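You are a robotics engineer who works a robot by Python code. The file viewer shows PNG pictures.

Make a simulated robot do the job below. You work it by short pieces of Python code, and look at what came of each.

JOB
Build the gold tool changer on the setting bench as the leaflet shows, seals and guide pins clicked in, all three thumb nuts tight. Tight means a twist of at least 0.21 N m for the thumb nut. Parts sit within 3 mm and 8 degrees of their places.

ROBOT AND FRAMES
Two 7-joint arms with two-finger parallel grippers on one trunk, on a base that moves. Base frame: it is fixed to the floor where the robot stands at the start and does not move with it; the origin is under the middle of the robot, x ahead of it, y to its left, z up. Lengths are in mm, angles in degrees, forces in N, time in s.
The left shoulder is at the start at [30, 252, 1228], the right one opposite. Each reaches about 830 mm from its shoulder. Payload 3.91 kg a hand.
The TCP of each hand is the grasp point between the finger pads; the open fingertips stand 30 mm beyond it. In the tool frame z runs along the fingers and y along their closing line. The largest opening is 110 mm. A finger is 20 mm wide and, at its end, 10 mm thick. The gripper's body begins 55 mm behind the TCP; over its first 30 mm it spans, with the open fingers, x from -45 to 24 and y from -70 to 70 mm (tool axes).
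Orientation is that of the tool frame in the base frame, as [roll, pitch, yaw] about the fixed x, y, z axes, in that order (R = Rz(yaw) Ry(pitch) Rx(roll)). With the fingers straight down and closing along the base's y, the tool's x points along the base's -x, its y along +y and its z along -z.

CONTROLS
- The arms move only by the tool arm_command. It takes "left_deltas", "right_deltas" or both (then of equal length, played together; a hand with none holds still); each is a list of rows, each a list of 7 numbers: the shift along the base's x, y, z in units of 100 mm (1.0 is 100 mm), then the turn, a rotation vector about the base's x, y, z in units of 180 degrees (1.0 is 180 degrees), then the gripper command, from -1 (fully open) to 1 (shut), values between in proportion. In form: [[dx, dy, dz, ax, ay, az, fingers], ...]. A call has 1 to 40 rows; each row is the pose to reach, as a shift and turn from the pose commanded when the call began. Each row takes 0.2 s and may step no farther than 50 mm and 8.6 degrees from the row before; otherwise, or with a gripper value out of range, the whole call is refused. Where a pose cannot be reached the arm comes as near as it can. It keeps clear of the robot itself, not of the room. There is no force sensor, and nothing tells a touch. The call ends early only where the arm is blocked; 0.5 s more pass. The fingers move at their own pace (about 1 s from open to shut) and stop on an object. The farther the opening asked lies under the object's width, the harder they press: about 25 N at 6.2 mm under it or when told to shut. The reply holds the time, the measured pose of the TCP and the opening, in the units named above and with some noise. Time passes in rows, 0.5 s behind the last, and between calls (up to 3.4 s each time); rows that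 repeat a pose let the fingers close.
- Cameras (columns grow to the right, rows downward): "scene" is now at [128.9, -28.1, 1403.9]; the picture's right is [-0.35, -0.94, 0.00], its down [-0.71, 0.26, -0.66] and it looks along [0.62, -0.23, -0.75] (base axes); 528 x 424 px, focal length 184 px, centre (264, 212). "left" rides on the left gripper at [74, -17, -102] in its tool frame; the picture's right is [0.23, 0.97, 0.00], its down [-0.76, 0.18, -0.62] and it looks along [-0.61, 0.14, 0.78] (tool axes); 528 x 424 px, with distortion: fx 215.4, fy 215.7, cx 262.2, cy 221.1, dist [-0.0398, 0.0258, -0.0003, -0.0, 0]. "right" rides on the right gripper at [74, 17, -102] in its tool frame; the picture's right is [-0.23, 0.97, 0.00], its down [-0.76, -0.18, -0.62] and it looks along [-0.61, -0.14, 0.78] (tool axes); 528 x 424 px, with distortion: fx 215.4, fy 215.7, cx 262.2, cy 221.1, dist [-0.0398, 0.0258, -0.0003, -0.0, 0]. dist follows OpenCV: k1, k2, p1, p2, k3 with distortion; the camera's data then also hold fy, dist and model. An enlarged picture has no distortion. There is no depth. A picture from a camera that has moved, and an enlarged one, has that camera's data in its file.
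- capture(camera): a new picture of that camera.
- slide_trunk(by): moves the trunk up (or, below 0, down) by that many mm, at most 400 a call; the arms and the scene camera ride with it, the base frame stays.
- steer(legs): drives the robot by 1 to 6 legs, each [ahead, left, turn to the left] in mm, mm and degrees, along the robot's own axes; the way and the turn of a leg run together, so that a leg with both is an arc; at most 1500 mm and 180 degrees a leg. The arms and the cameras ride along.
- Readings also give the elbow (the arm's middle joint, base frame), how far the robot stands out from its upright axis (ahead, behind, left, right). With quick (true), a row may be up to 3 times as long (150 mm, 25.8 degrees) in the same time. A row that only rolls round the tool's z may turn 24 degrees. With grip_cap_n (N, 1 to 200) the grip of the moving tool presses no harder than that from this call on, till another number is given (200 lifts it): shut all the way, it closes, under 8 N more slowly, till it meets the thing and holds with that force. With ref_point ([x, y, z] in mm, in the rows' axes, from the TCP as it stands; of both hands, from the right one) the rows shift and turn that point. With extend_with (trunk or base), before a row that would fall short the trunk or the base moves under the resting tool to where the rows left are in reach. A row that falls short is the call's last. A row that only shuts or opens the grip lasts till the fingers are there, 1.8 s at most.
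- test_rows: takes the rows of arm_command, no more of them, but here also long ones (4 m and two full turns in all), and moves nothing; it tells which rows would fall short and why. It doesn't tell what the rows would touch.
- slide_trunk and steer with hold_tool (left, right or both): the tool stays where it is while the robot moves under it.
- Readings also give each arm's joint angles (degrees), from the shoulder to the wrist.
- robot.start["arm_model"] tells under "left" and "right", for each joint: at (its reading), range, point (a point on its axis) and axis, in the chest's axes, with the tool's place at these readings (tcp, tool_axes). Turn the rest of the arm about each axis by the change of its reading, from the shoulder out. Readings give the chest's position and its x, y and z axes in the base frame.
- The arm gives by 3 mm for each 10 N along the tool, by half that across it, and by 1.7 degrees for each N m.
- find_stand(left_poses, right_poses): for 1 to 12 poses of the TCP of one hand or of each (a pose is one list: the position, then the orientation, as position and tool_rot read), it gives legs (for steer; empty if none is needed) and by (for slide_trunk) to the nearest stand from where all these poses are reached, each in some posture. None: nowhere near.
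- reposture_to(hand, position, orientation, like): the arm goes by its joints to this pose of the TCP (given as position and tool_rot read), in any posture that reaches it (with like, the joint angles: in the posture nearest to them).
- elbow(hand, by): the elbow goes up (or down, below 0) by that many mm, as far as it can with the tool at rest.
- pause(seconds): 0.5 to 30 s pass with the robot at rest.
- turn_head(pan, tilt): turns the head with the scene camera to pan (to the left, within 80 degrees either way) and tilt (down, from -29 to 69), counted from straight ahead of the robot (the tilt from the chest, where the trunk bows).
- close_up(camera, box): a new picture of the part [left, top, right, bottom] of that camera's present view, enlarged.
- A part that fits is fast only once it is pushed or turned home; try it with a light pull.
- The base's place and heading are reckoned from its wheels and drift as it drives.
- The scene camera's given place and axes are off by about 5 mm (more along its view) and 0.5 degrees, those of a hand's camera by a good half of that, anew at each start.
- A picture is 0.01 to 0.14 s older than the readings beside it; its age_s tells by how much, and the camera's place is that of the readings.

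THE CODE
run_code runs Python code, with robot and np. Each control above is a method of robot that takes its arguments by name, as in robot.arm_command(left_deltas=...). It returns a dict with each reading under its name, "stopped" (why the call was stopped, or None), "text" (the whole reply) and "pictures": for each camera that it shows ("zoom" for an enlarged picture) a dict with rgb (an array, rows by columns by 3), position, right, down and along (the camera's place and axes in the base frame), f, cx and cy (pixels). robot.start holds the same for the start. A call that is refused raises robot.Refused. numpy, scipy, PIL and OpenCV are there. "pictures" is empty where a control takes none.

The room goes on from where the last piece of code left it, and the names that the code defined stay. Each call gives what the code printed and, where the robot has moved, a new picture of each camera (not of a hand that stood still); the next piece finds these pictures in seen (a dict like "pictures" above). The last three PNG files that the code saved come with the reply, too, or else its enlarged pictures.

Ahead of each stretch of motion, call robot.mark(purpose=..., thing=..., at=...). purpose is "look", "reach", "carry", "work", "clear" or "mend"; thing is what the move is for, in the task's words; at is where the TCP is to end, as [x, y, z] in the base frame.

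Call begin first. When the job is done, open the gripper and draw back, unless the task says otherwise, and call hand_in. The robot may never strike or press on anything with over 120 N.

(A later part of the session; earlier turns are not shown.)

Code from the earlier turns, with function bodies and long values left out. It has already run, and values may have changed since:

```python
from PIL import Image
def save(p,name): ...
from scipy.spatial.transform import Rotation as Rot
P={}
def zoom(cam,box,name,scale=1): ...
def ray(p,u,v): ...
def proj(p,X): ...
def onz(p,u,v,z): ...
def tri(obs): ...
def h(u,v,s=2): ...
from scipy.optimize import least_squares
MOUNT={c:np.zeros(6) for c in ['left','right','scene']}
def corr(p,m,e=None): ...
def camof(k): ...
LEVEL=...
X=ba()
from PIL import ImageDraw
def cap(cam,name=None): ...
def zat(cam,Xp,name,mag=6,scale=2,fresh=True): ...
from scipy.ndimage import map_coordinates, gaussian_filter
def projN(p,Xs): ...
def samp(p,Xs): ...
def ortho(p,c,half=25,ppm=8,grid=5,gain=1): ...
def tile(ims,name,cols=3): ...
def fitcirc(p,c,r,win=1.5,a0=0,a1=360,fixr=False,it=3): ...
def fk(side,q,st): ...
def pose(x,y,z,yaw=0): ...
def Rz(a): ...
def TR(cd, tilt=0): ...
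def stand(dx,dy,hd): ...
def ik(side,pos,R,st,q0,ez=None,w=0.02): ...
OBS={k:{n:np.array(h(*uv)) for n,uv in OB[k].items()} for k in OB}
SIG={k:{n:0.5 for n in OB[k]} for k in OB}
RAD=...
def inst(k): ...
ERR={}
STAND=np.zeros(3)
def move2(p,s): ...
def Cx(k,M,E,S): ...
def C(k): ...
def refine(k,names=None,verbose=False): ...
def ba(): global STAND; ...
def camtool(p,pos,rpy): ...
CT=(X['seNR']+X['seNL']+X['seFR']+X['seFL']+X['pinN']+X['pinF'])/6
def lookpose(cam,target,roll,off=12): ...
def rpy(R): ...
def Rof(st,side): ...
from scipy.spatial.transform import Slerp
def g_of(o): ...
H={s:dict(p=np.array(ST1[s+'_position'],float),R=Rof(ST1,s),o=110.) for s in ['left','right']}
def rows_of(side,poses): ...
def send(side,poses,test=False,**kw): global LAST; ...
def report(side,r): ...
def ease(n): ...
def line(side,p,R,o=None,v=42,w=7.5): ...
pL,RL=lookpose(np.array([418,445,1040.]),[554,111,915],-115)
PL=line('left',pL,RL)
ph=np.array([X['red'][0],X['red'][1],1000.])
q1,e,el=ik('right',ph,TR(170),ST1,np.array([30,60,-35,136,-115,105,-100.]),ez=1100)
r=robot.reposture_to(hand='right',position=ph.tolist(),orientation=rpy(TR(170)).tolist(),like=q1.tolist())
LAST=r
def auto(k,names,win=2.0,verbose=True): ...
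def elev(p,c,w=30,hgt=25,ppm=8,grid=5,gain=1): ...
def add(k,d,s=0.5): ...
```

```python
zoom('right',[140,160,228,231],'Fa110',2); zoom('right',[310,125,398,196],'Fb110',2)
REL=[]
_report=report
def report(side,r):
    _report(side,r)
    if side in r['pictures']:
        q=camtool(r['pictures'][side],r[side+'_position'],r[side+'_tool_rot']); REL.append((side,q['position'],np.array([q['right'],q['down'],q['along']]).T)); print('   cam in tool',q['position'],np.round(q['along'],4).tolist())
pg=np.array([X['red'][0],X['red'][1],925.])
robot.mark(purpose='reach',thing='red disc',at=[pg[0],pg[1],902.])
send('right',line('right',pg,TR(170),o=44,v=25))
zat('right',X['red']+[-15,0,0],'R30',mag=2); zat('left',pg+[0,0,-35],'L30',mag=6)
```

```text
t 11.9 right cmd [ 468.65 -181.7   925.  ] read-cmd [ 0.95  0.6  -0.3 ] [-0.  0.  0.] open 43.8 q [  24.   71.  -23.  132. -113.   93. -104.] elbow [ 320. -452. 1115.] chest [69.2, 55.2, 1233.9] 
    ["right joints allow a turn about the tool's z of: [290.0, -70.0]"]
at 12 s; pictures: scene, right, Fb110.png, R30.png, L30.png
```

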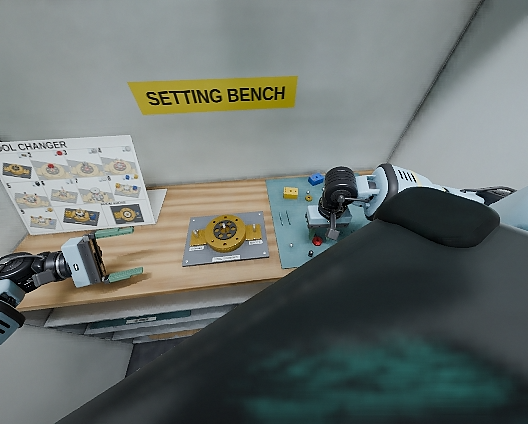

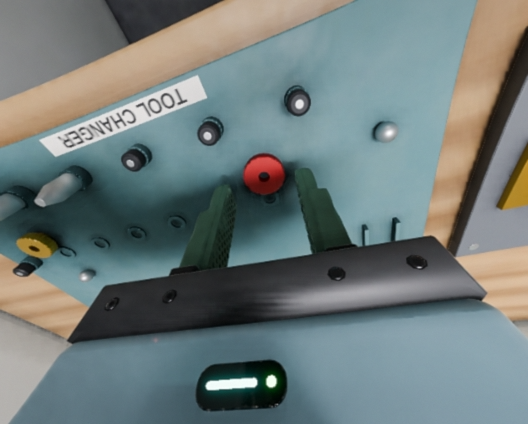

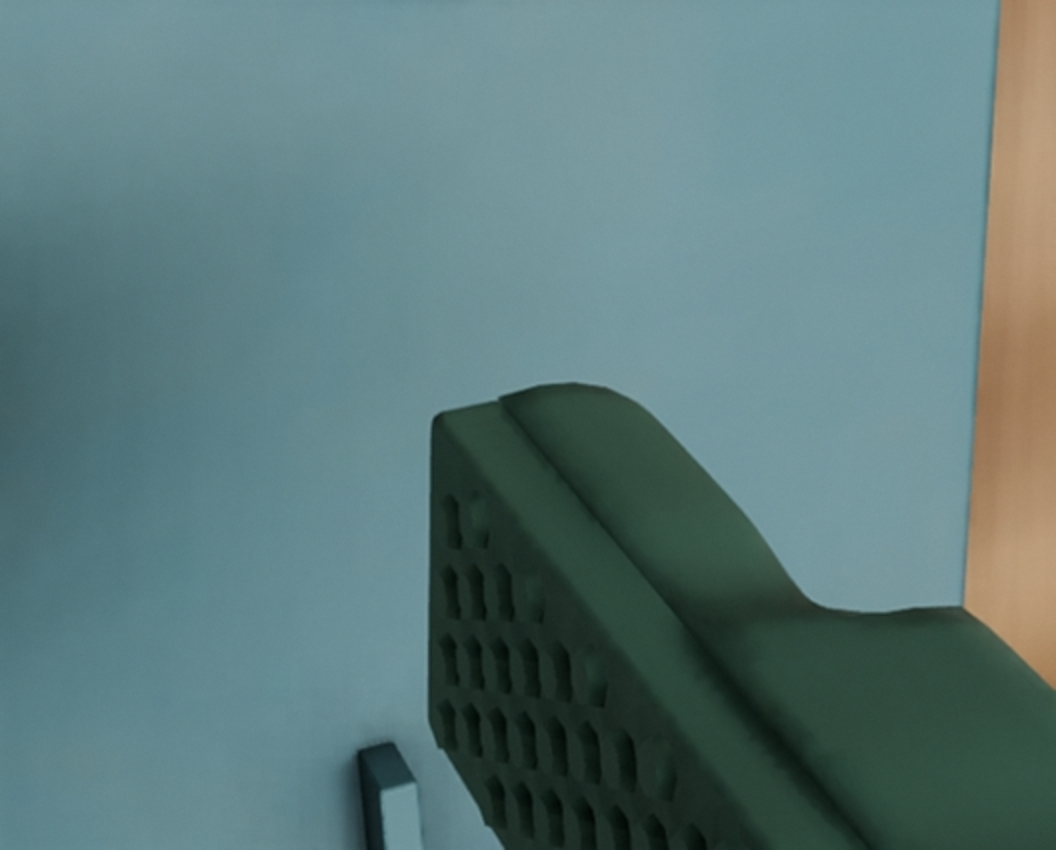

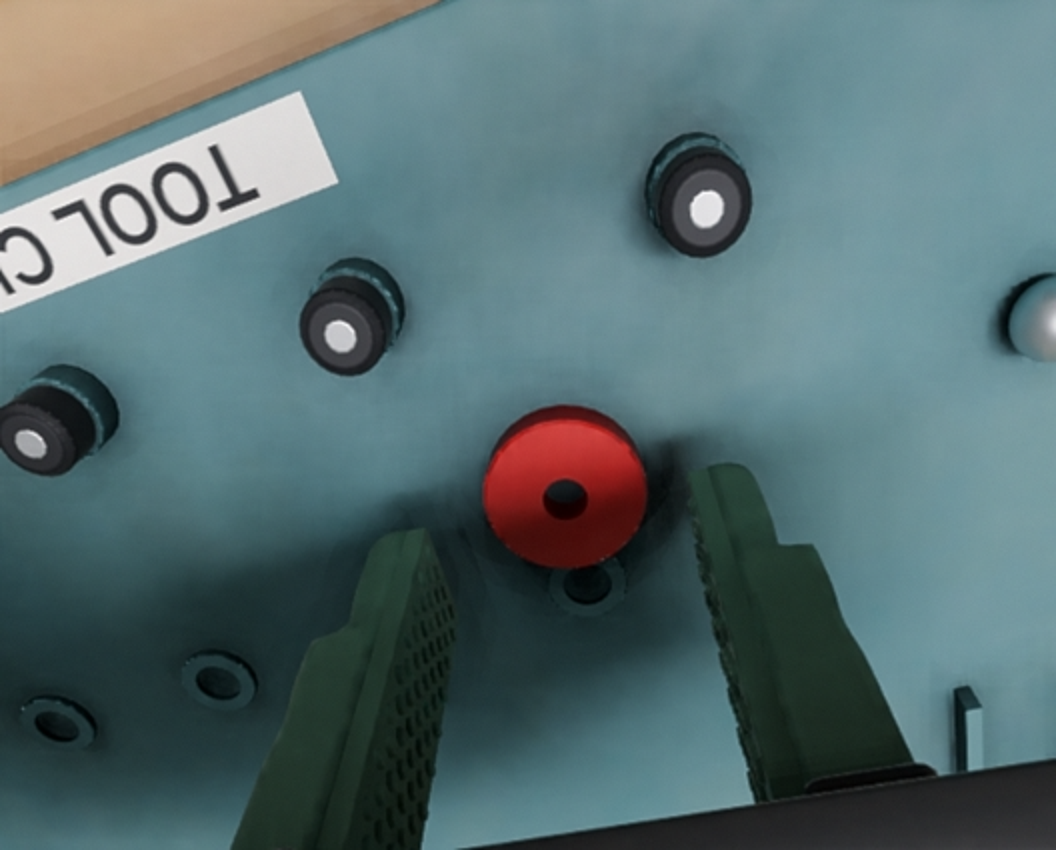

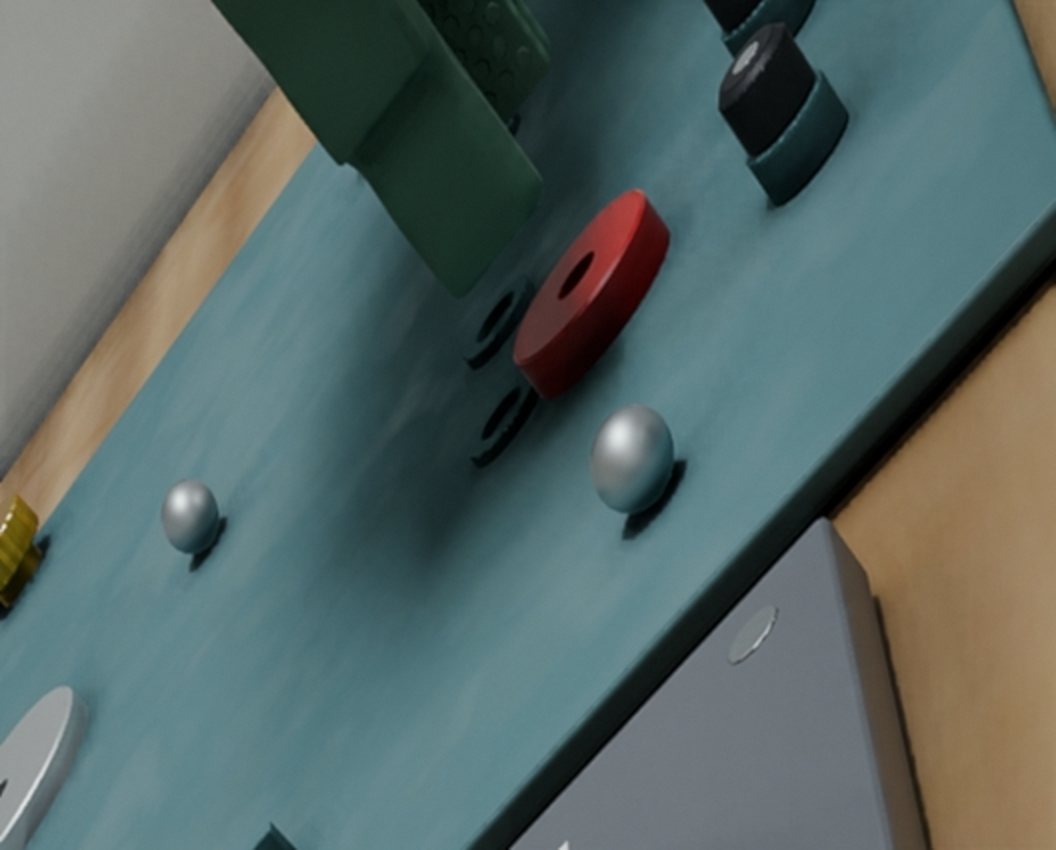

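```python
import inspect
add('L30',dict(red=(576,274),b1=(632,459),b2=(190,516),se1=(745,58),sNR=(753,635),r2=(498,315)))
add('R30',dict(red=(565,499),se1=(707,209),se2=(340,337),se3=(30,444),r2=(219,679),r3=(58,720)))
for n in ['r2','r3','r4','r5']: RAD[n]=5.25
SE=np.array([1.0]*3+[.1]*3)
def ba(verbose=True):
    global STAND
    names=sorted({n for k in OBS for n in OBS[k] if len({inst(j) for j in OBS if n in OBS[j]})>=2})
    X0=np.array([X[n] if n in X else tri([(C(k),*OBS[k][n]) for k in OBS if n in OBS[k]])[0] for n in names])
    cams=['left','right','scene']; I=sorted({inst(k) for k in OBS}); ni=len(I); ix={n:i for i,n in enumerate(names)}
    sig={'left':np.array([1.7]*3+[.2]*3),'right':np.array([1.7]*3+[.2]*3),'scene':np.array([3,3,5,.35,.35,.35])}
    D={k:([ix[n] for n in OBS[k] if n in ix],np.array([OBS[k][n] for n in OBS[k] if n in ix]),np.array([SIG[k][n] for n in OBS[k] if n in ix])) for k in OBS}
    LV=[[ix[n] for n in g if n in ix] for g in LEVEL]
    def un(x): return {c:x[6*i:6*i+6] for i,c in enumerate(cams)},x[18:21],{j:x[21+6*i:27+6*i] for i,j in enumerate(I)},x[21+6*ni:].reshape(-1,3)
    def f(x):
        M,S,E,Xa=un(x); r=[M[c]/sig[c] for c in cams]+[S/[4,4,.4]]+[E[j]/SE for j in I]
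        for k in OBS:
            i,uv,s=D[k]
            if len(i): r.append(((projN(Cx(k,M,E,S),Xa[i])-uv)/s[:,None]).ravel())
        for g in LV:
            if g: z=Xa[g,2]; r.append((z-z.mean())/0.08)
        return np.concatenate(r)
    x0=np.r_[np.concatenate([MOUNT[c] for c in cams]),STAND,np.concatenate([ERR.get(j,np.zeros(6)) for j in I]),X0.ravel()]
    s=least_squares(f,x0,loss='soft_l1',max_nfev=25)
    M,S,E,Xa=un(s.x); MOUNT.update(M); ERR.update(E); STAND=S; X.update(dict(zip(names,Xa)))
    print('rms',np.sqrt(np.mean(s.fun**2)),'mount',MOUNT,'stand',STAND)
ba(); auto('R30',['red','se1','se2','se3','r2','r3']); ba()
for j in ERR: print(j[0],np.array(j[1:]),ERR[j])
print({n:np.round(X[n],1).tolist() for n in ['red','se1','se2','se3','pinN','pinF','stC','r2','b1','mNL','sNR','sNL','sFR']})
q=camtool(P['R30'],LAST['right_position'],LAST['right_tool_rot']); print('reported cam in tool',q['position'],np.round([q['right'],q['down'],q['along']],4).tolist())
print('true cam - cmd', TR(170).T@(C('R30')['position']-H['right']['p']),'prev',TR(170).T@(C('R20')['position']-ph))
zoom('right',[190,160,278,231],'Fa44',2); zoom('right',[260,140,348,211],'Fb44',2)
tile([Image.open('Fa110.png')],'t1')
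```

```text
rms 10.635366963712508 mount {'left': array([-0.57,  2.13, -0.08, -0.09,  0.06, -0.35]), 'right': array([ 0.07, -1.32, -0.35,  0.07, -0.21, -0.09]), 'scene': array([-4.55, -1.96, -1.22,  0.25, -0.19, -0.07])} stand [ 0.6   2.52 -0.16]
R30 red [-0.33  0.17] 4.35 0.02 True
R30 se1 [-0.06 -0.09] 2.44 0.02 True
R30 se2 [-0.05  0.19] 2.48 0.02 True
R30 r2 [ 1.27 -0.01] 5.32 0.26 False
R30 r3 [-0.39  0.82] 5.14 0.04 True
rms 7.94464607829625 mount {'left': array([-0.64,  2.26, -0.08, -0.1 ,  0.06, -0.35]), 'right': array([-0.05, -1.23, -0.45,  0.04, -0.23, -0.09]), 'scene': array([-4.51, -2.04, -1.32,  0.25, -0.19, -0.07])} stand [ 0.58  2.38 -0.15]
left [ 423.7   26.5 1248.2] [-0.    0.1  -0.14  0.04 -0.08  0.06]
left [ 448.4  220.4 1248. ] [-0.42  0.03 -0.53  0.    0.07 -0.05]
right [ 227.6 -293.1 1331.6] [ 0.56  0.18 -0.07 -0.05  0.02 -0.08]
right [ 371.7 -146.4 1330.9] [ 0.58  0.69 -0.14 -0.03 -0.    0.04]
scene [ 132.4   28.8 1409.5] [ 0.25  0.1  -0.29 -0.    0.01  0.01]
scene [ 186.6   53.  1402.5] [-0.61 -0.3   0.23  0.02 -0.02 -0.01]
left [ 418.6  442.8 1040.6] [ 0.39  0.35  0.62 -0.02  0.02 -0.08]
right [ 398.6 -152.7 1103.5] [-0.51 -1.29  0.21  0.06 -0.1   0.01]
left [ 418.5  442.6 1040.7] [-0.19  0.01  0.05 -0.05  0.    0.01]
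right [ 399.6 -152.4 1028.3] [-0.66 -0.32 -0.16  0.04  0.02 -0.01]
{'red': [468.7, -181.9, 877.1], 'se1': [428.7, -142.5, 887.0], 'se2': [423.2, -202.2, 887.0], 'se3': [417.7, -261.9, 887.0], 'pinN': [501.3, 116.5, 904.9], 'pinF': [608.6, 106.4, 904.9], 'stC': [555.3, 111.6, 938.3], 'r2': [487.8, -232.3, 871.0], 'b1': [470.7, -92.2, 875.9], 'mNL': [403.7, -42.9, 867.7], 'sNR': [463.2, -1.2, 875.3], 'sNL': [485.7, 239.1, 875.3], 'sFR': [624.2, -16.3, 875.3]}
reported cam in tool [  73.92   16.11 -103.6 ] [[-0.2257, 0.9742, -0.0], [-0.7605, -0.1762, -0.6249], [-0.6089, -0.1411, 0.7807]]
true cam - cmd [  74.79   16.53 -102.8 ] prev [  75.02   17.32 -102.11]
at 12 s; pictures: Fa44.png, Fb44.png, t1.png
```

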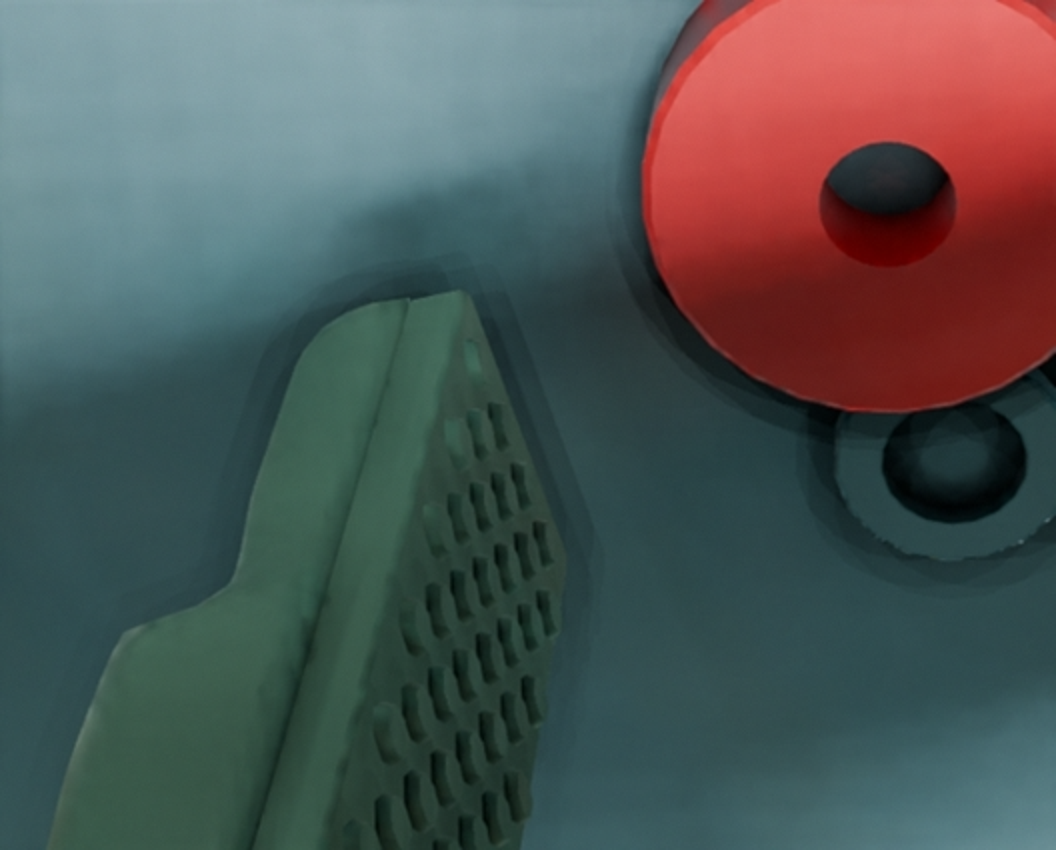

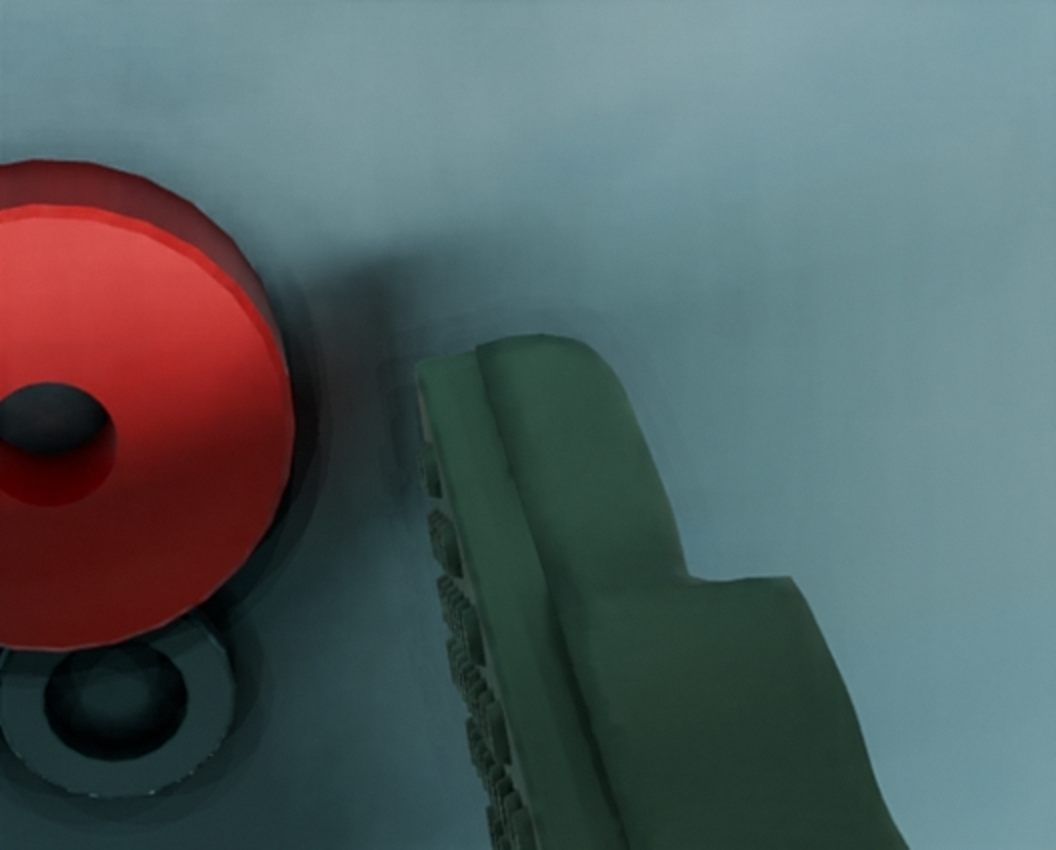

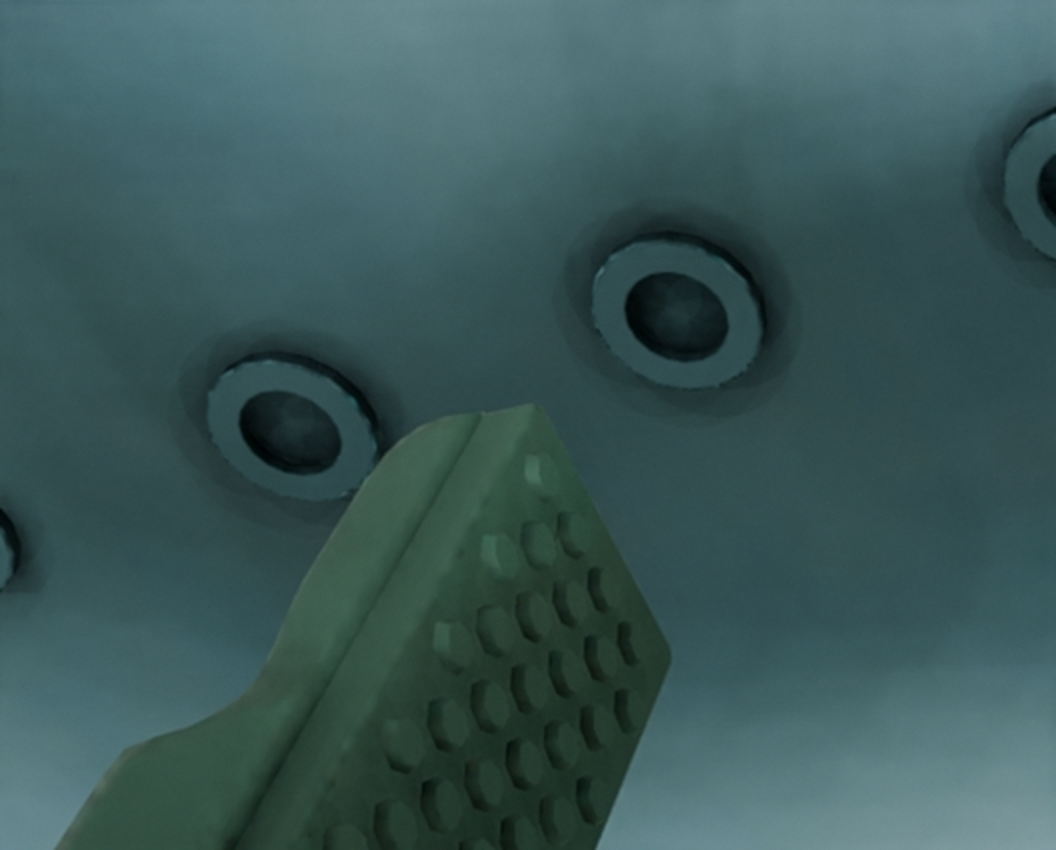

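```python
def outl(th=1.5,drop=True):
    for k in OBS:
        for n in list(OBS[k]):
            if n in X:
                e=proj(C(k),X[n])-OBS[k][n]
                if np.linalg.norm(e)>th:
                    print('outlier',k,n,e)
                    if drop: OBS[k].pop(n)
outl(); ba()
RC0=np.array([[-0.2257,0.9742,0],[-0.7605,-0.1762,-0.6249],[-0.6089,-0.1411,0.7807]]).T
U_,_,V_=np.linalg.svd(RC0); RC0=U_@V_
RCT=RC0@Rot.from_rotvec(np.radians(MOUNT['right'][3:])).as_matrix()
def intool(k,pos,Rc=None):
    Rc=RCT if Rc is None else Rc
    q=dict(P[k]); q['position']=np.array(pos); q['right'],q['down'],q['along']=Rc.T; return q
FO=[('Fa110',(537,404),1,-1,110),('Fb110',(433,415),1,1,110),('Fa44',(466,291),1,-1,43.9),('Fb44',(416,362),1,1,43.9),('Fa110',(671,657),-1,-1,110),('Fb110',(429,718),-1,1,110),('Fa44',(567,575),-1,-1,43.9)]
def f(x):
    Rc=RCT@Rot.from_rotvec(np.radians(x[5:8])).as_matrix()
    return np.r_[np.concatenate([proj(intool(k,x[:3],Rc),[sx*x[4],sy*(o/2+x[3]),30])-h(*uv) for k,uv,sx,sy,o in FO]),x[5:8]/0.1]
s=least_squares(f,[74,17,-102,0,10,0,0,0]); print(s.x,s.fun)
print({n:np.round(X[n],1).tolist() for n in ['red','se1','pinN','pinF','stC','r2','b1','mNL','sNR','sNL','sFR']})
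print('true cam - cmd', TR(170).T@(C('R30')['position']-H['right']['p']),'prev',TR(170).T@(C('R20')['position']-ph))
tile([elev(C('L30'),X['red'],w=40,hgt=35,ppm=12)],'t1')
```

```text
outlier R30 r2 [ 87.37 -21.59]
rms 0.5719279167463461 mount {'left': array([-0.66,  2.27, -0.08, -0.1 ,  0.06, -0.35]), 'right': array([-0.06, -1.24, -0.45,  0.03, -0.22, -0.09]), 'scene': array([-4.49, -2.04, -1.34,  0.25, -0.19, -0.07])} stand [ 0.58  2.36 -0.15]
[  74.77   16.43 -101.14    0.95    9.77    0.05    0.02    0.2 ] [-0.16  0.89  0.12 -1.15 -0.88  0.32 -0.11  0.56  0.91  1.29  0.56  3.64 -0.36 -5.68  0.49  0.2   1.96]
{'red': [468.7, -182.0, 877.1], 'se1': [428.8, -142.5, 887.0], 'pinN': [501.3, 116.5, 904.9], 'pinF': [608.6, 106.4, 904.9], 'stC': [555.3, 111.6, 938.2], 'r2': [487.7, -232.2, 870.9], 'b1': [470.7, -92.2, 875.9], 'mNL': [403.7, -42.9, 867.7], 'sNR': [463.2, -1.2, 875.2], 'sNL': [485.7, 239.2, 875.3], 'sFR': [624.2, -16.3, 875.2]}
true cam - cmd [  74.84   16.52 -102.81] prev [  74.99   17.31 -102.1 ]
at 12 s; pictures: t1.png
```

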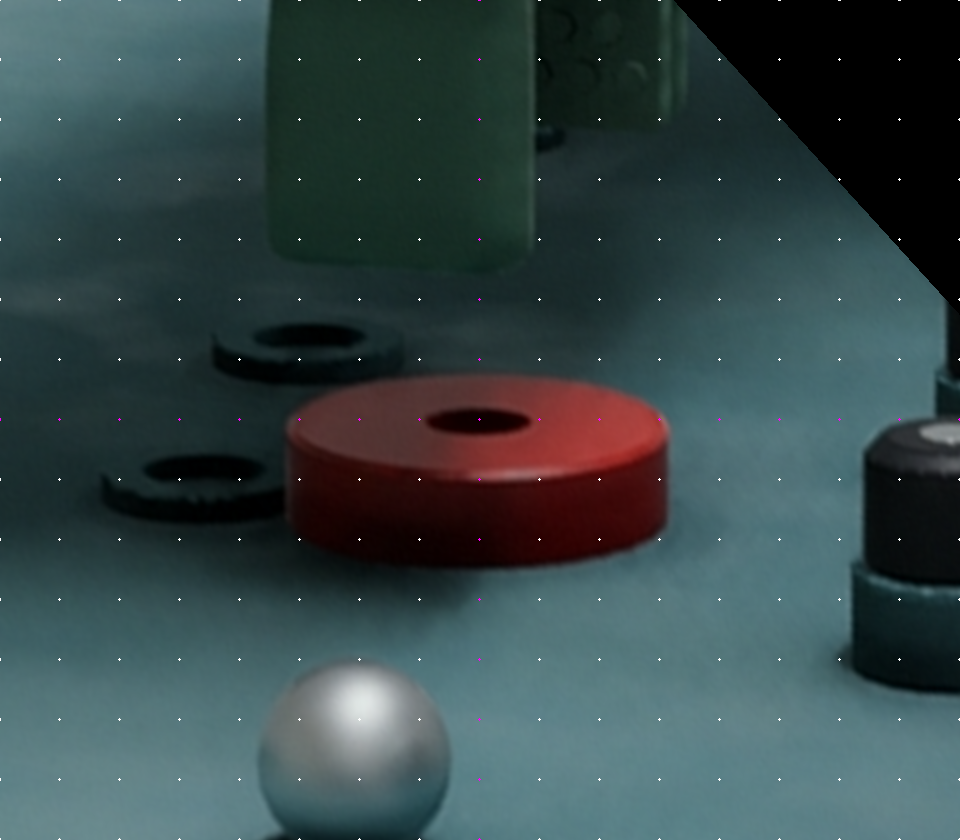

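```python
CAMT=np.array([74.9,16.5,-101.4])
def upd():
    global CT,TH
    CT=(X['seNR']+X['seNL']+X['seFR']+X['seFL']+X['pinN']+X['pinF'])/6
    v=(X['pinF']-X['pinN'])+(X['seFR']+X['seFL']-X['seNR']-X['seNL']); TH=np.degrees(np.arctan2(v[1],v[0]))
upd(); print(CT,TH)
def ch(r,a,dz=0): return CT+np.array([r*np.cos(np.radians(a+TH)),r*np.sin(np.radians(a+TH)),dz])
for i in range(6):
    n='pk%d'%i; X[n]=ch(27,30+60*i,6); RAD[n]=7.5
LEVEL.append(['pk%d'%i for i in range(6)])
PK=['pk%d'%i for i in range(6)]
for k in ['L0','S0','L10','S10','R0']: auto(k,PK,win=1.2,verbose=(k in ['L10','S10']))
ba(); upd(); outl()
for n in PK+['pinF','pinN','seFL','seNR','stC','stS','stW','dS','dW']: d=Rz(-TH)@(X[n]-CT); print(n,d,round(np.hypot(*d[:2]),2))
def path(side,wps,rad=35,vmax=45,acc=16,wmax=8.0,v_end=3):
    # wps: list of (p,R or None,o or None); corners are rounded; returns one pose per 0.2 s row
    Ps=[H[side]['p']]+[np.array(w[0],float) for w in wps]; Rs=[H[side]['R']]; Os=[H[side]['o']]
    for w in wps: Rs.append(Rs[-1] if w[1] is None else w[1]); Os.append(Os[-1] if w[2] is None else w[2])
    L=[max(np.linalg.norm(Ps[i+1]-Ps[i]),1e-6) for i in range(len(wps))]
    def at(u):
        i=min(int(u),len(L)-1); return Ps[i]+(u-i)*(Ps[i+1]-Ps[i])
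    pts=[];us=[];u0=0
    for i in range(1,len(Ps)):
        if i<len(Ps)-1:
            rr=rad[i-1] if hasattr(rad,'__len__') else rad
            a=min(rr,L[i-1]*0.5)/L[i-1]; b=min(rr,L[i]*0.5)/L[i]
            for u in np.linspace(u0,i-a,60,endpoint=False): pts.append(at(u)); us.append(u)
            for t in np.linspace(0,1,40,endpoint=False):
                pts.append((1-t)**2*at(i-a)+2*t*(1-t)*Ps[i]+t*t*at(i+b)); us.append((1-t)**2*(i-a)+2*t*(1-t)*i+t*t*(i+b))
            u0=i+b
        else:
            for u in np.linspace(u0,i,61): pts.append(at(u)); us.append(u)
    pts=np.array(pts); us=np.array(us); sl=Slerp(np.arange(len(Rs)),Rot.from_matrix(np.array(Rs))); RR=sl(np.clip(us,0,len(Rs)-1))
    dp=np.linalg.norm(np.diff(pts,axis=0),axis=1); da=np.degrees((RR[1:]*RR[:-1].inv()).magnitude())
    ds=np.maximum(np.maximum(dp,da*vmax/wmax),1e-7); v=np.full(len(pts),float(vmax)); v[0]=5; v[-1]=v_end
    Tn=np.diff(pts,axis=0)/np.maximum(dp,1e-9)[:,None]; kap=np.linalg.norm(np.diff(Tn,axis=0),axis=1)/np.maximum(ds[1:],1e-3)*((dp[1:]>1e-4)&(dp[:-1]>1e-4))
    v[1:-1]=np.minimum(v[1:-1],np.maximum(6,np.sqrt(1.3*acc/np.maximum(kap,1e-9))))
    for i in range(1,len(v)): v[i]=min(v[i],np.sqrt(v[i-1]**2+2*acc*ds[i-1]))
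    for i in range(len(v)-2,-1,-1): v[i]=min(v[i],np.sqrt(v[i+1]**2+2*acc*0.8*ds[i]))
    t=np.r_[0,np.cumsum(2*ds/(v[1:]+v[:-1]))]; n=int(np.ceil(t[-1])); out=[]
    for tt in np.arange(1,n+1)*t[-1]/n:
        u=min(np.interp(tt,t,us),len(Rs)-1); out.append((np.array([np.interp(tt,t,pts[:,j]) for j in range(3)]),sl(u).as_matrix(),float(Os[min(int(np.ceil(u-1e-9)),len(Os)-1)])))
    return out
def tcp_true(k):
    q=C(k); Rc=np.array([q['right'],q['down'],q['along']]).T; R=Rc@RCT.T
    return q['position']-R@CAMT,R
def shift(d,o=None,R=None):
    return (H['right']['p']+np.array(d,float),R,o)
def grip(o,**kw): return send('right',[(H['right']['p'],H['right']['R'],o)],**kw)
pt,Rt=tcp_true('R30'); print(pt,Rot.from_matrix(Rt@H['right']['R'].T).as_rotvec(degrees=True),X['red'])
tp=path('right',[((468,-182,985),None,0),((555,111,1000),TR(150),None),((555,111,977),None,None)]); print(len(tp),np.round([p for p,R,o in tp]).tolist()); print(send('right',tp,test=True))
```

```text
[554.95 111.45 904.9 ] -5.380425530909454
L10 pk0 [-0.46 -0.33] 7.37 0.06 True
L10 pk1 [ 0.01 -0.66] 7.35 0.04 True
L10 pk2 [ 0.53 -0.44] 7.39 0.05 True
L10 pk3 [0.58 0.11] 7.41 0.04 True
L10 pk4 [0.13 0.47] 7.38 0.03 True
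L10 pk5 [-0.39  0.21] 7.37 0.05 True
S10 pk0 [-0.52 -0.24] 7.42 0.07 True
S10 pk1 [-0.06 -0.51] 7.45 0.08 True
S10 pk2 [ 0.46 -0.33] 7.41 0.06 True
S10 pk3 [0.59 0.21] 7.44 0.05 True
S10 pk4 [0.12 0.54] 7.45 0.05 True
S10 pk5 [-0.43  0.35] 7.44 0.07 True
rms 0.5437547195579343 mount {'left': array([-0.61,  2.17, -0.05, -0.11,  0.05, -0.36]), 'right': array([-0.07, -1.19, -0.42,  0.04, -0.22, -0.09]), 'scene': array([-4.49, -2.05, -1.28,  0.26, -0.19, -0.07])} stand [ 0.61  2.3  -0.15]
pk0 [22.81 13.18  6.08] 26.35
pk1 [-0.07 26.42  6.08] 26.42
pk2 [-22.91  13.19   6.08] 26.43
pk3 [-22.9  -13.25   6.1 ] 26.45
pk4 [  0.01 -26.46   6.09] 26.46
pk5 [ 22.85 -13.24   6.08] 26.41
pinF [53.86  0.    0.02] 53.86
pinN [-53.9    0.01  -0.02] 53.9
seFL [38.1  38.07 -0.01] 53.86
seNR [-38.11 -38.09  -0.01] 53.88
stC [ 0.36  0.17 33.34] 0.4
stS [ 0.09 95.59 14.42] 95.59
stW [  0.36 -96.07  14.43] 96.07
dS [ 19.04  95.75 -13.11] 97.62
dW [ 19.26 -95.92 -13.1 ] 97.84
[ 468.75 -181.67  926.4 ] [0.02 0.02 0.02] [ 468.81 -181.99  877.13]
13 [[469.0, -182.0, 937.0], [468.0, -181.0, 962.0], [471.0, -171.0, 980.0], [479.0, -144.0, 987.0], [491.0, -105.0, 989.0], [503.0, -64.0, 991.0], [515.0, -24.0, 993.0], [527.0, 17.0, 995.0], [539.0, 56.0, 997.0], [548.0, 87.0, 998.0], [554.0, 106.0, 995.0], [555.0, 111.0, 985.0], [555.0, 111.0, 977.0]]
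every row is in reach
at 12 s; pictures: scene
```

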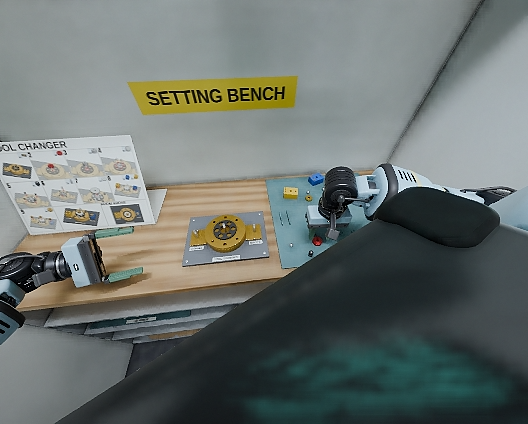

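```python
H['right']['p']=pt.copy()
send('right',path('right',[((X['red'][0],X['red'][1],902.5),None,None)],vmax=14,acc=8))
grip(0)
zat('right',X['red'],'R31',mag=4); zat('left',X['red'],'L31',mag=6)
tile([elev(C('L31'),X['red'],w=35,hgt=20,ppm=12)],'t1')
```

```text
t 13.0 right cmd [ 468.81 -181.99  902.5 ] read-cmd [ 0.49  0.69 -1.5 ] [-0.   0.   0.1] open 43.8 q [  22.   69.  -25.  130. -117.   90. -105.] elbow [ 315. -448. 1104.] chest [69.2, 55.3, 1233.9] 
    ["right joints allow a turn about the tool's z of: [290.0, -70.0]"]
t 13.5 right cmd [ 468.81 -181.99  902.5 ] read-cmd [ 0.49  0.59 -1.6 ] [-0.   0.   0.1] open 30.1 q [  22.   69.  -26.  130. -117.   90. -105.] elbow [ 315. -448. 1104.] chest [69.2, 55.3, 1233.9] 
    ["right joints allow a turn about the tool's z of: [290.0, -70.0]"]
at 14 s; pictures: scene, right, R31.png, L31.png, t1.png
```

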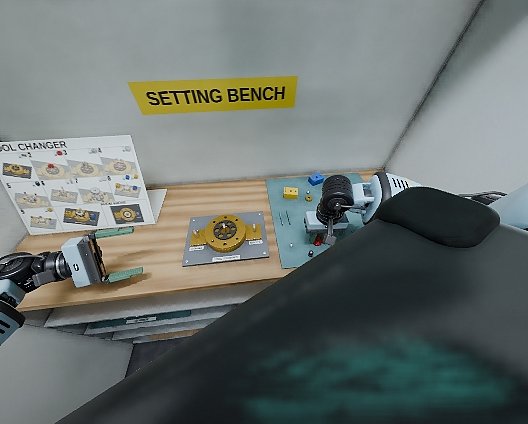

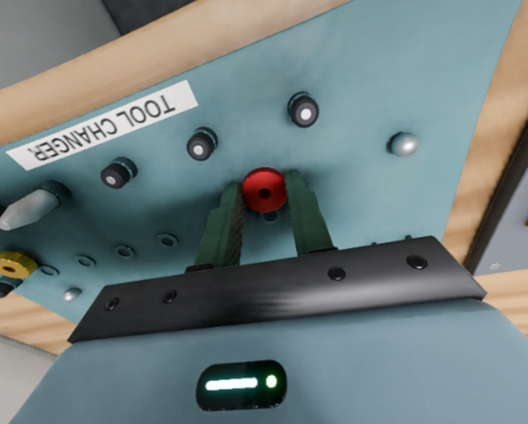

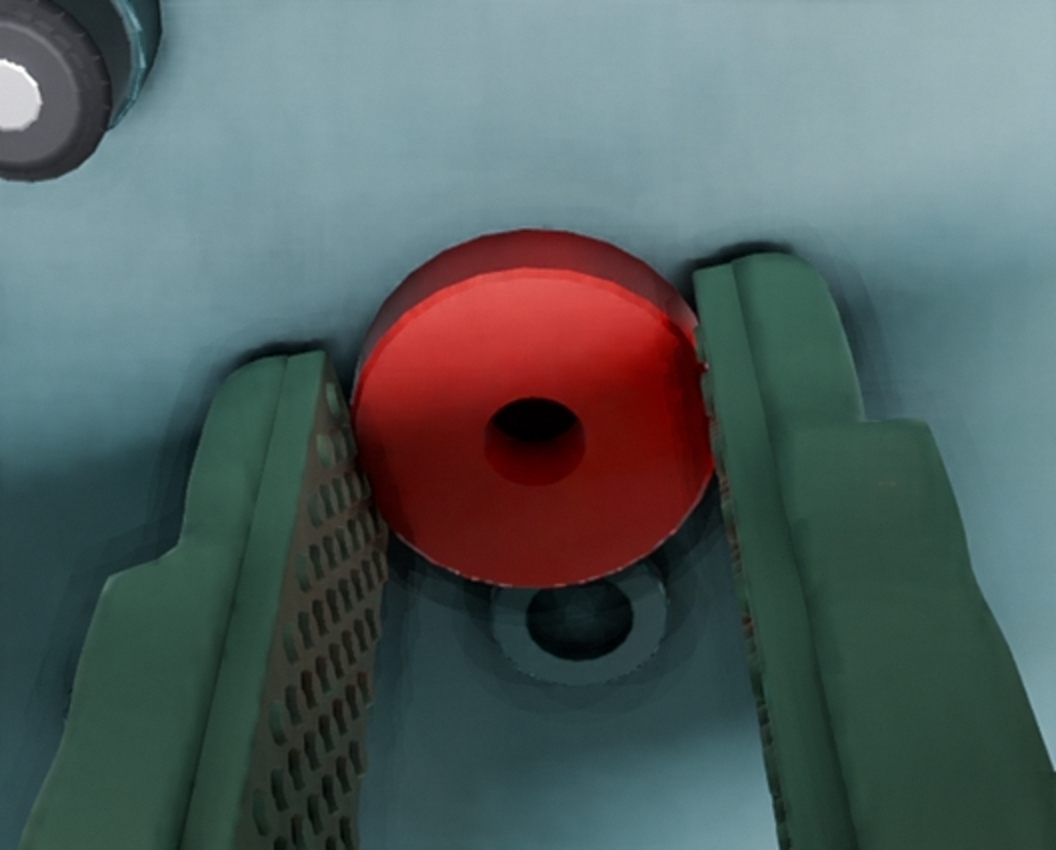

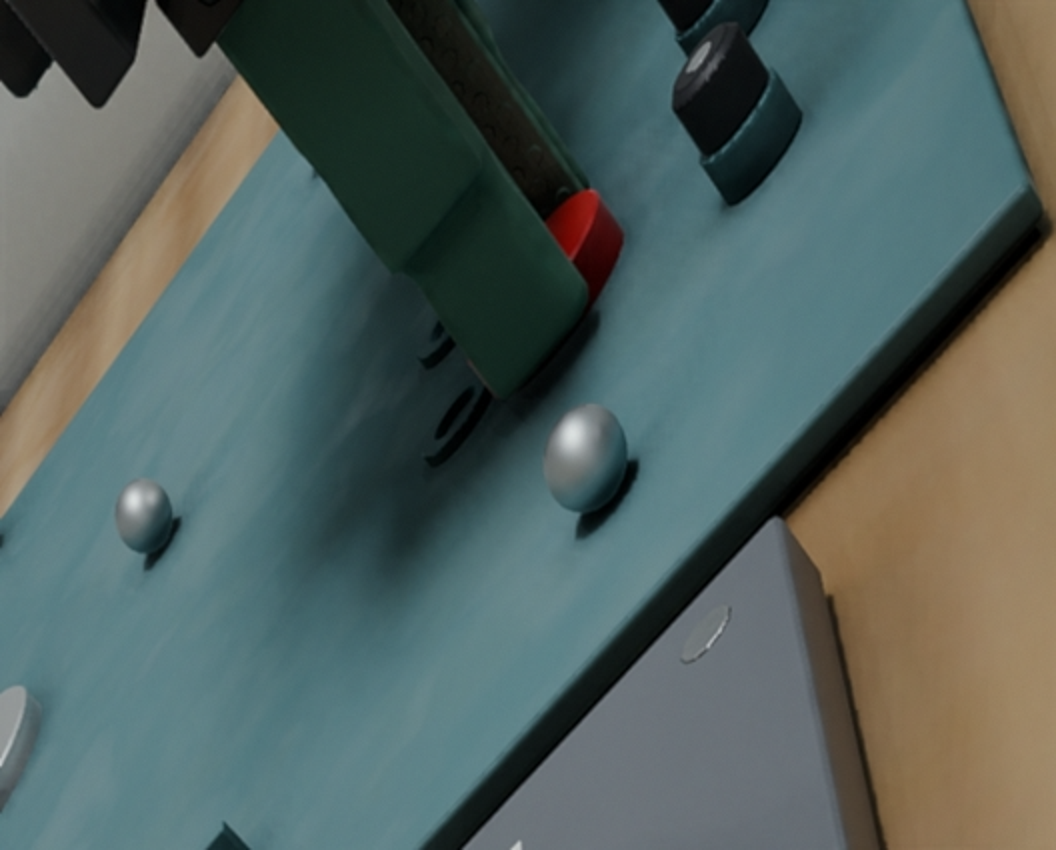

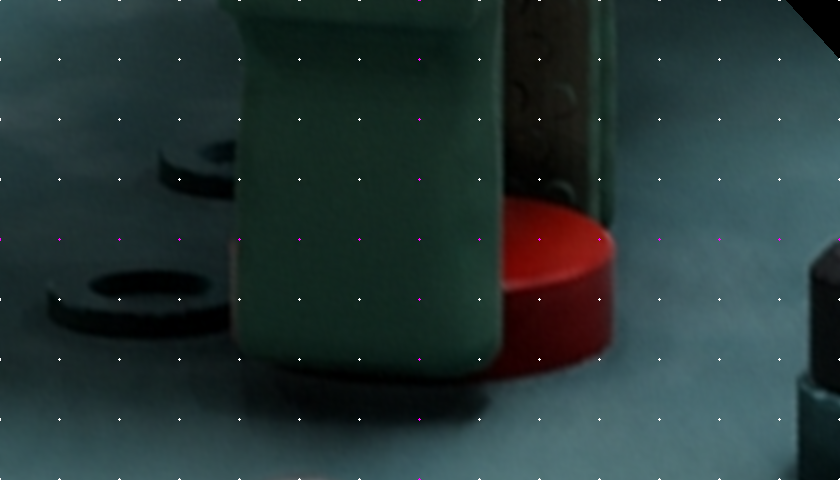

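```python
def held(k,r,z,c0=(0,0),a0=0,a1=360,win=1.2,fixr=False):
    return fitcirc(intool(k,CAMT),[c0[0],c0[1],z],r,win=win,a0=a0,a1=a1,fixr=fixr)
print('disc in tool',held('R31',4.35,902.5-877.13))
robot.mark(purpose='carry',thing='red disc',at=[CT[0],CT[1],942.5])
p0=H['right']['p']
send('right',path('right',[((p0[0],p0[1],980),None,None),((CT[0],CT[1],1000),TR(150),None),((CT[0],CT[1],978),None,None)]))
zat('right',CT,'R32',mag=2); zat('left',CT+[0,0,25],'L32',mag=5)
tile([elev(C('L32'),[CT[0],CT[1],940],w=35,hgt=25,ppm=12)],'t1')
```

```text
disc in tool (array([-0.59, -0.04, 25.37]), 4.45, 0.02)
t 16.5 right cmd [554.96 111.42 978.  ] read-cmd [-0.26  0.78 -1.3 ] [ 0.  -0.   0.3] open 30.1 q [  85.   26.  -73.   93. -107.   98.  -67.] elbow [ 493. -185. 1132.] chest [69.1, 55.2, 1234.2] 
    ["right joints allow a turn about the tool's z of: [240.0, -100.0]"]
at 16 s; pictures: scene, right, R32.png, L32.png, t1.png
```

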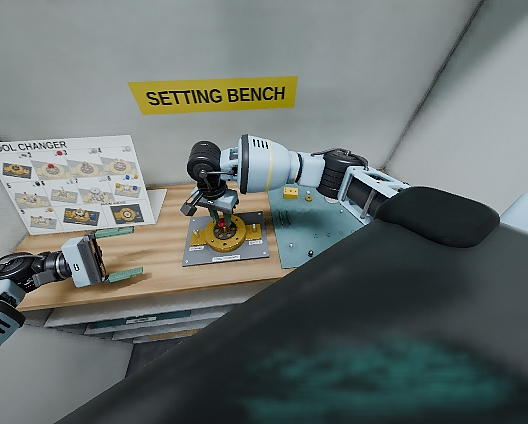

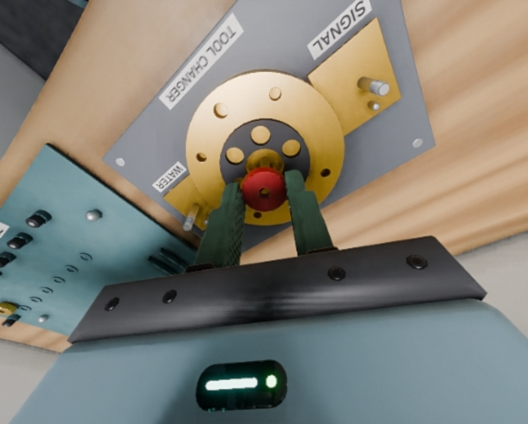

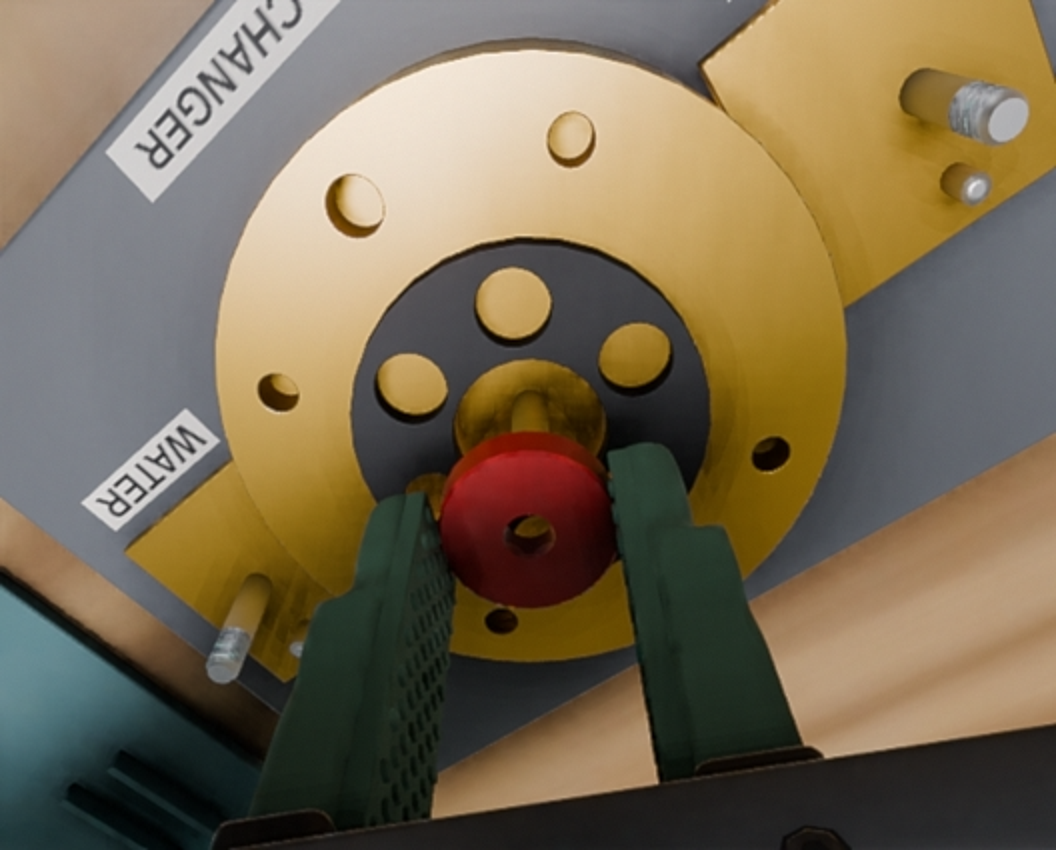

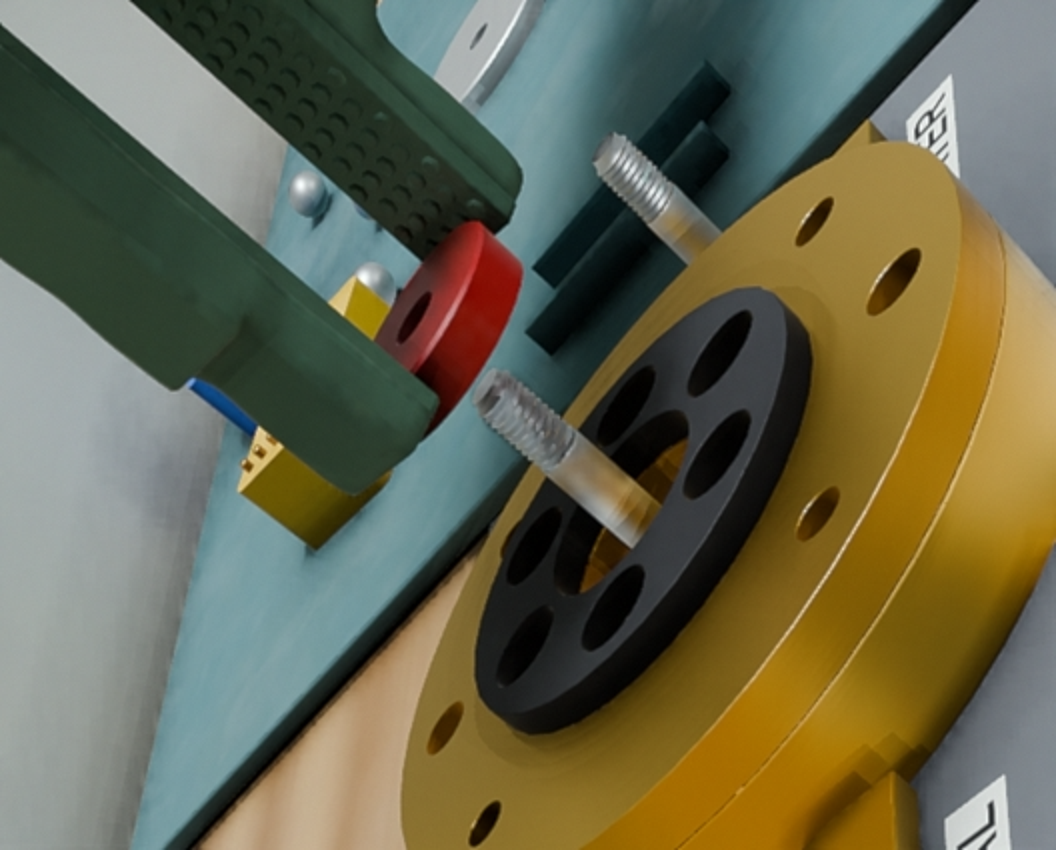

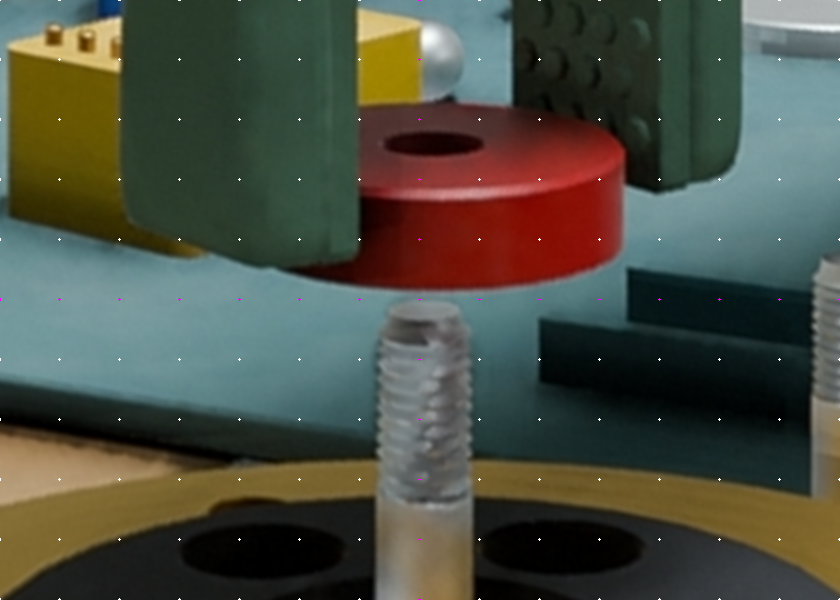

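```python
def pnp(ks,prior=None):
    j=inst(ks[0]); m=MOUNT[camof(ks[0])]
    def f(e):
        r=[e/SE]
        for k in ks:
            q=corr(P[k],m,e); ns=[n for n in OBS.get(k,{}) if n in X]
            if ns: r.append(((projN(q,np.array([X[n] for n in ns]))-np.array([OBS[k][n] for n in ns]))/np.array([SIG[k][n] for n in ns])[:,None]).ravel())
        return np.concatenate(r)
    s=least_squares(f,ERR.get(j,np.zeros(6)),loss='soft_l1'); ERR[j]=s.x; return s
def coarse(ks,names,rng=3.0):
    # common shift of all circles that puts them on the strongest edges
    j=inst(ks[0]); best=None; a=np.radians(np.arange(0,360,15)); U=np.stack([np.cos(a),np.sin(a),0*a],-1)
    g=np.arange(-rng,rng+.01,.25); DX=np.stack(np.meshgrid(g,g,[0.],indexing='ij'),-1).reshape(-1,3); sc=np.zeros(len(DX))
    for k in ks:
        q=C(k); im=gaussian_filter(np.array(q['rgb'],float),(1,1,0)); G=np.sqrt(np.sqrt((np.gradient(im,axis=0)**2+np.gradient(im,axis=1)**2).sum(-1)))
        pts=np.concatenate([X[n]+RAD[n]*U for n in names]); uv=projN(q,pts[None]+DX[:,None])
        sc+=map_coordinates(G,[uv[...,1],uv[...,0]],order=1,mode='constant').sum(1)
    d=DX[sc.argmax()]; Rm=np.array([q['right'],q['down'],q['along']]).T
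    e=ERR.get(j,np.zeros(6)).copy(); e[:3]-=Rm.T@d; ERR[j]=e; return d
def locate(ks,names,verbose=True,rng=3.0):
    ks=[ks] if isinstance(ks,str) else ks
    d=coarse(ks,names,rng)
    for it in range(2):
        for k in ks: OBS[k]={}; SIG[k]={}; auto(k,names,win=1.0 if it==0 else 0.7,verbose=False)
        s=pnp(ks)
    if verbose: print(ks,'shift',d[:2],'err',s.x,'res',{n:round(float(np.linalg.norm(proj(C(k),X[n])-OBS[k][n])),1) for k in ks for n in OBS[k]})
for n in PK: RAD[n]=7.42
HOL=['seNR','seNL','seFR','seFL','pinN','pinF']; RAD['pinN']=RAD['pinF']=5.38
X['stC'][:2]=CT[:2]
locate('R32',HOL+PK); locate('L32',HOL+PK,rng=2)
pt,Rt=tcp_true('R32'); print('tcp',pt,pt-H['right']['p'],Rot.from_matrix(Rt@H['right']['R'].T).as_rotvec(degrees=True))
c,r_,e=held('R32',4.4,25.37); print('in tool',c,r_,e,'world',pt+Rt@c,'off',pt+Rt@c-CT)
cw=pt+Rt@c; cl=fitcirc(C('L32'),cw,4.35,win=1.0); print('left',cl)
print('tri',tri([(C('R32'),*proj(C('R32'),cw)),(C('L32'),*proj(C('L32'),cl[0]))]))
tile([elev(C('L32'),[CT[0],CT[1],940],w=35,hgt=25,ppm=12)],'t1')
```

```text
['R32'] shift [-0.25  0.75] err [-0.35  1.16 -1.4  -0.01 -0.01  0.01] res {'seNR': 0.1, 'seNL': 0.2, 'seFR': 0.1, 'seFL': 0.1, 'pinN': 0.1, 'pk1': 0.1, 'pk2': 0.1, 'pk3': 0.0}
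['L32'] shift [ 0.25 -1.5 ] err [-0.19  0.43  0.6   0.01  0.07 -0.  ] res {'seNR': 0.3, 'seNL': 0.2, 'pinN': 0.2, 'pinF': 0.3, 'pk0': 0.1, 'pk1': 0.2, 'pk2': 0.2, 'pk3': 0.3, 'pk4': 0.1, 'pk5': 0.0}
tcp [554.17 111.59 977.42] [-0.8   0.17 -0.58] [0.03 0.05 0.2 ]
in tool [-0.51  0.07 25.37] 4.42 0.08 world [554.62 111.42 952.05] off [-0.35 -0.01 47.14]
left (array([554.86, 109.67, 952.05]), 4.2, 0.07)
tri (array([554.23, 111.61, 952.59]), array([0.14, 0.14]))
at 16 s; pictures: t1.png
```

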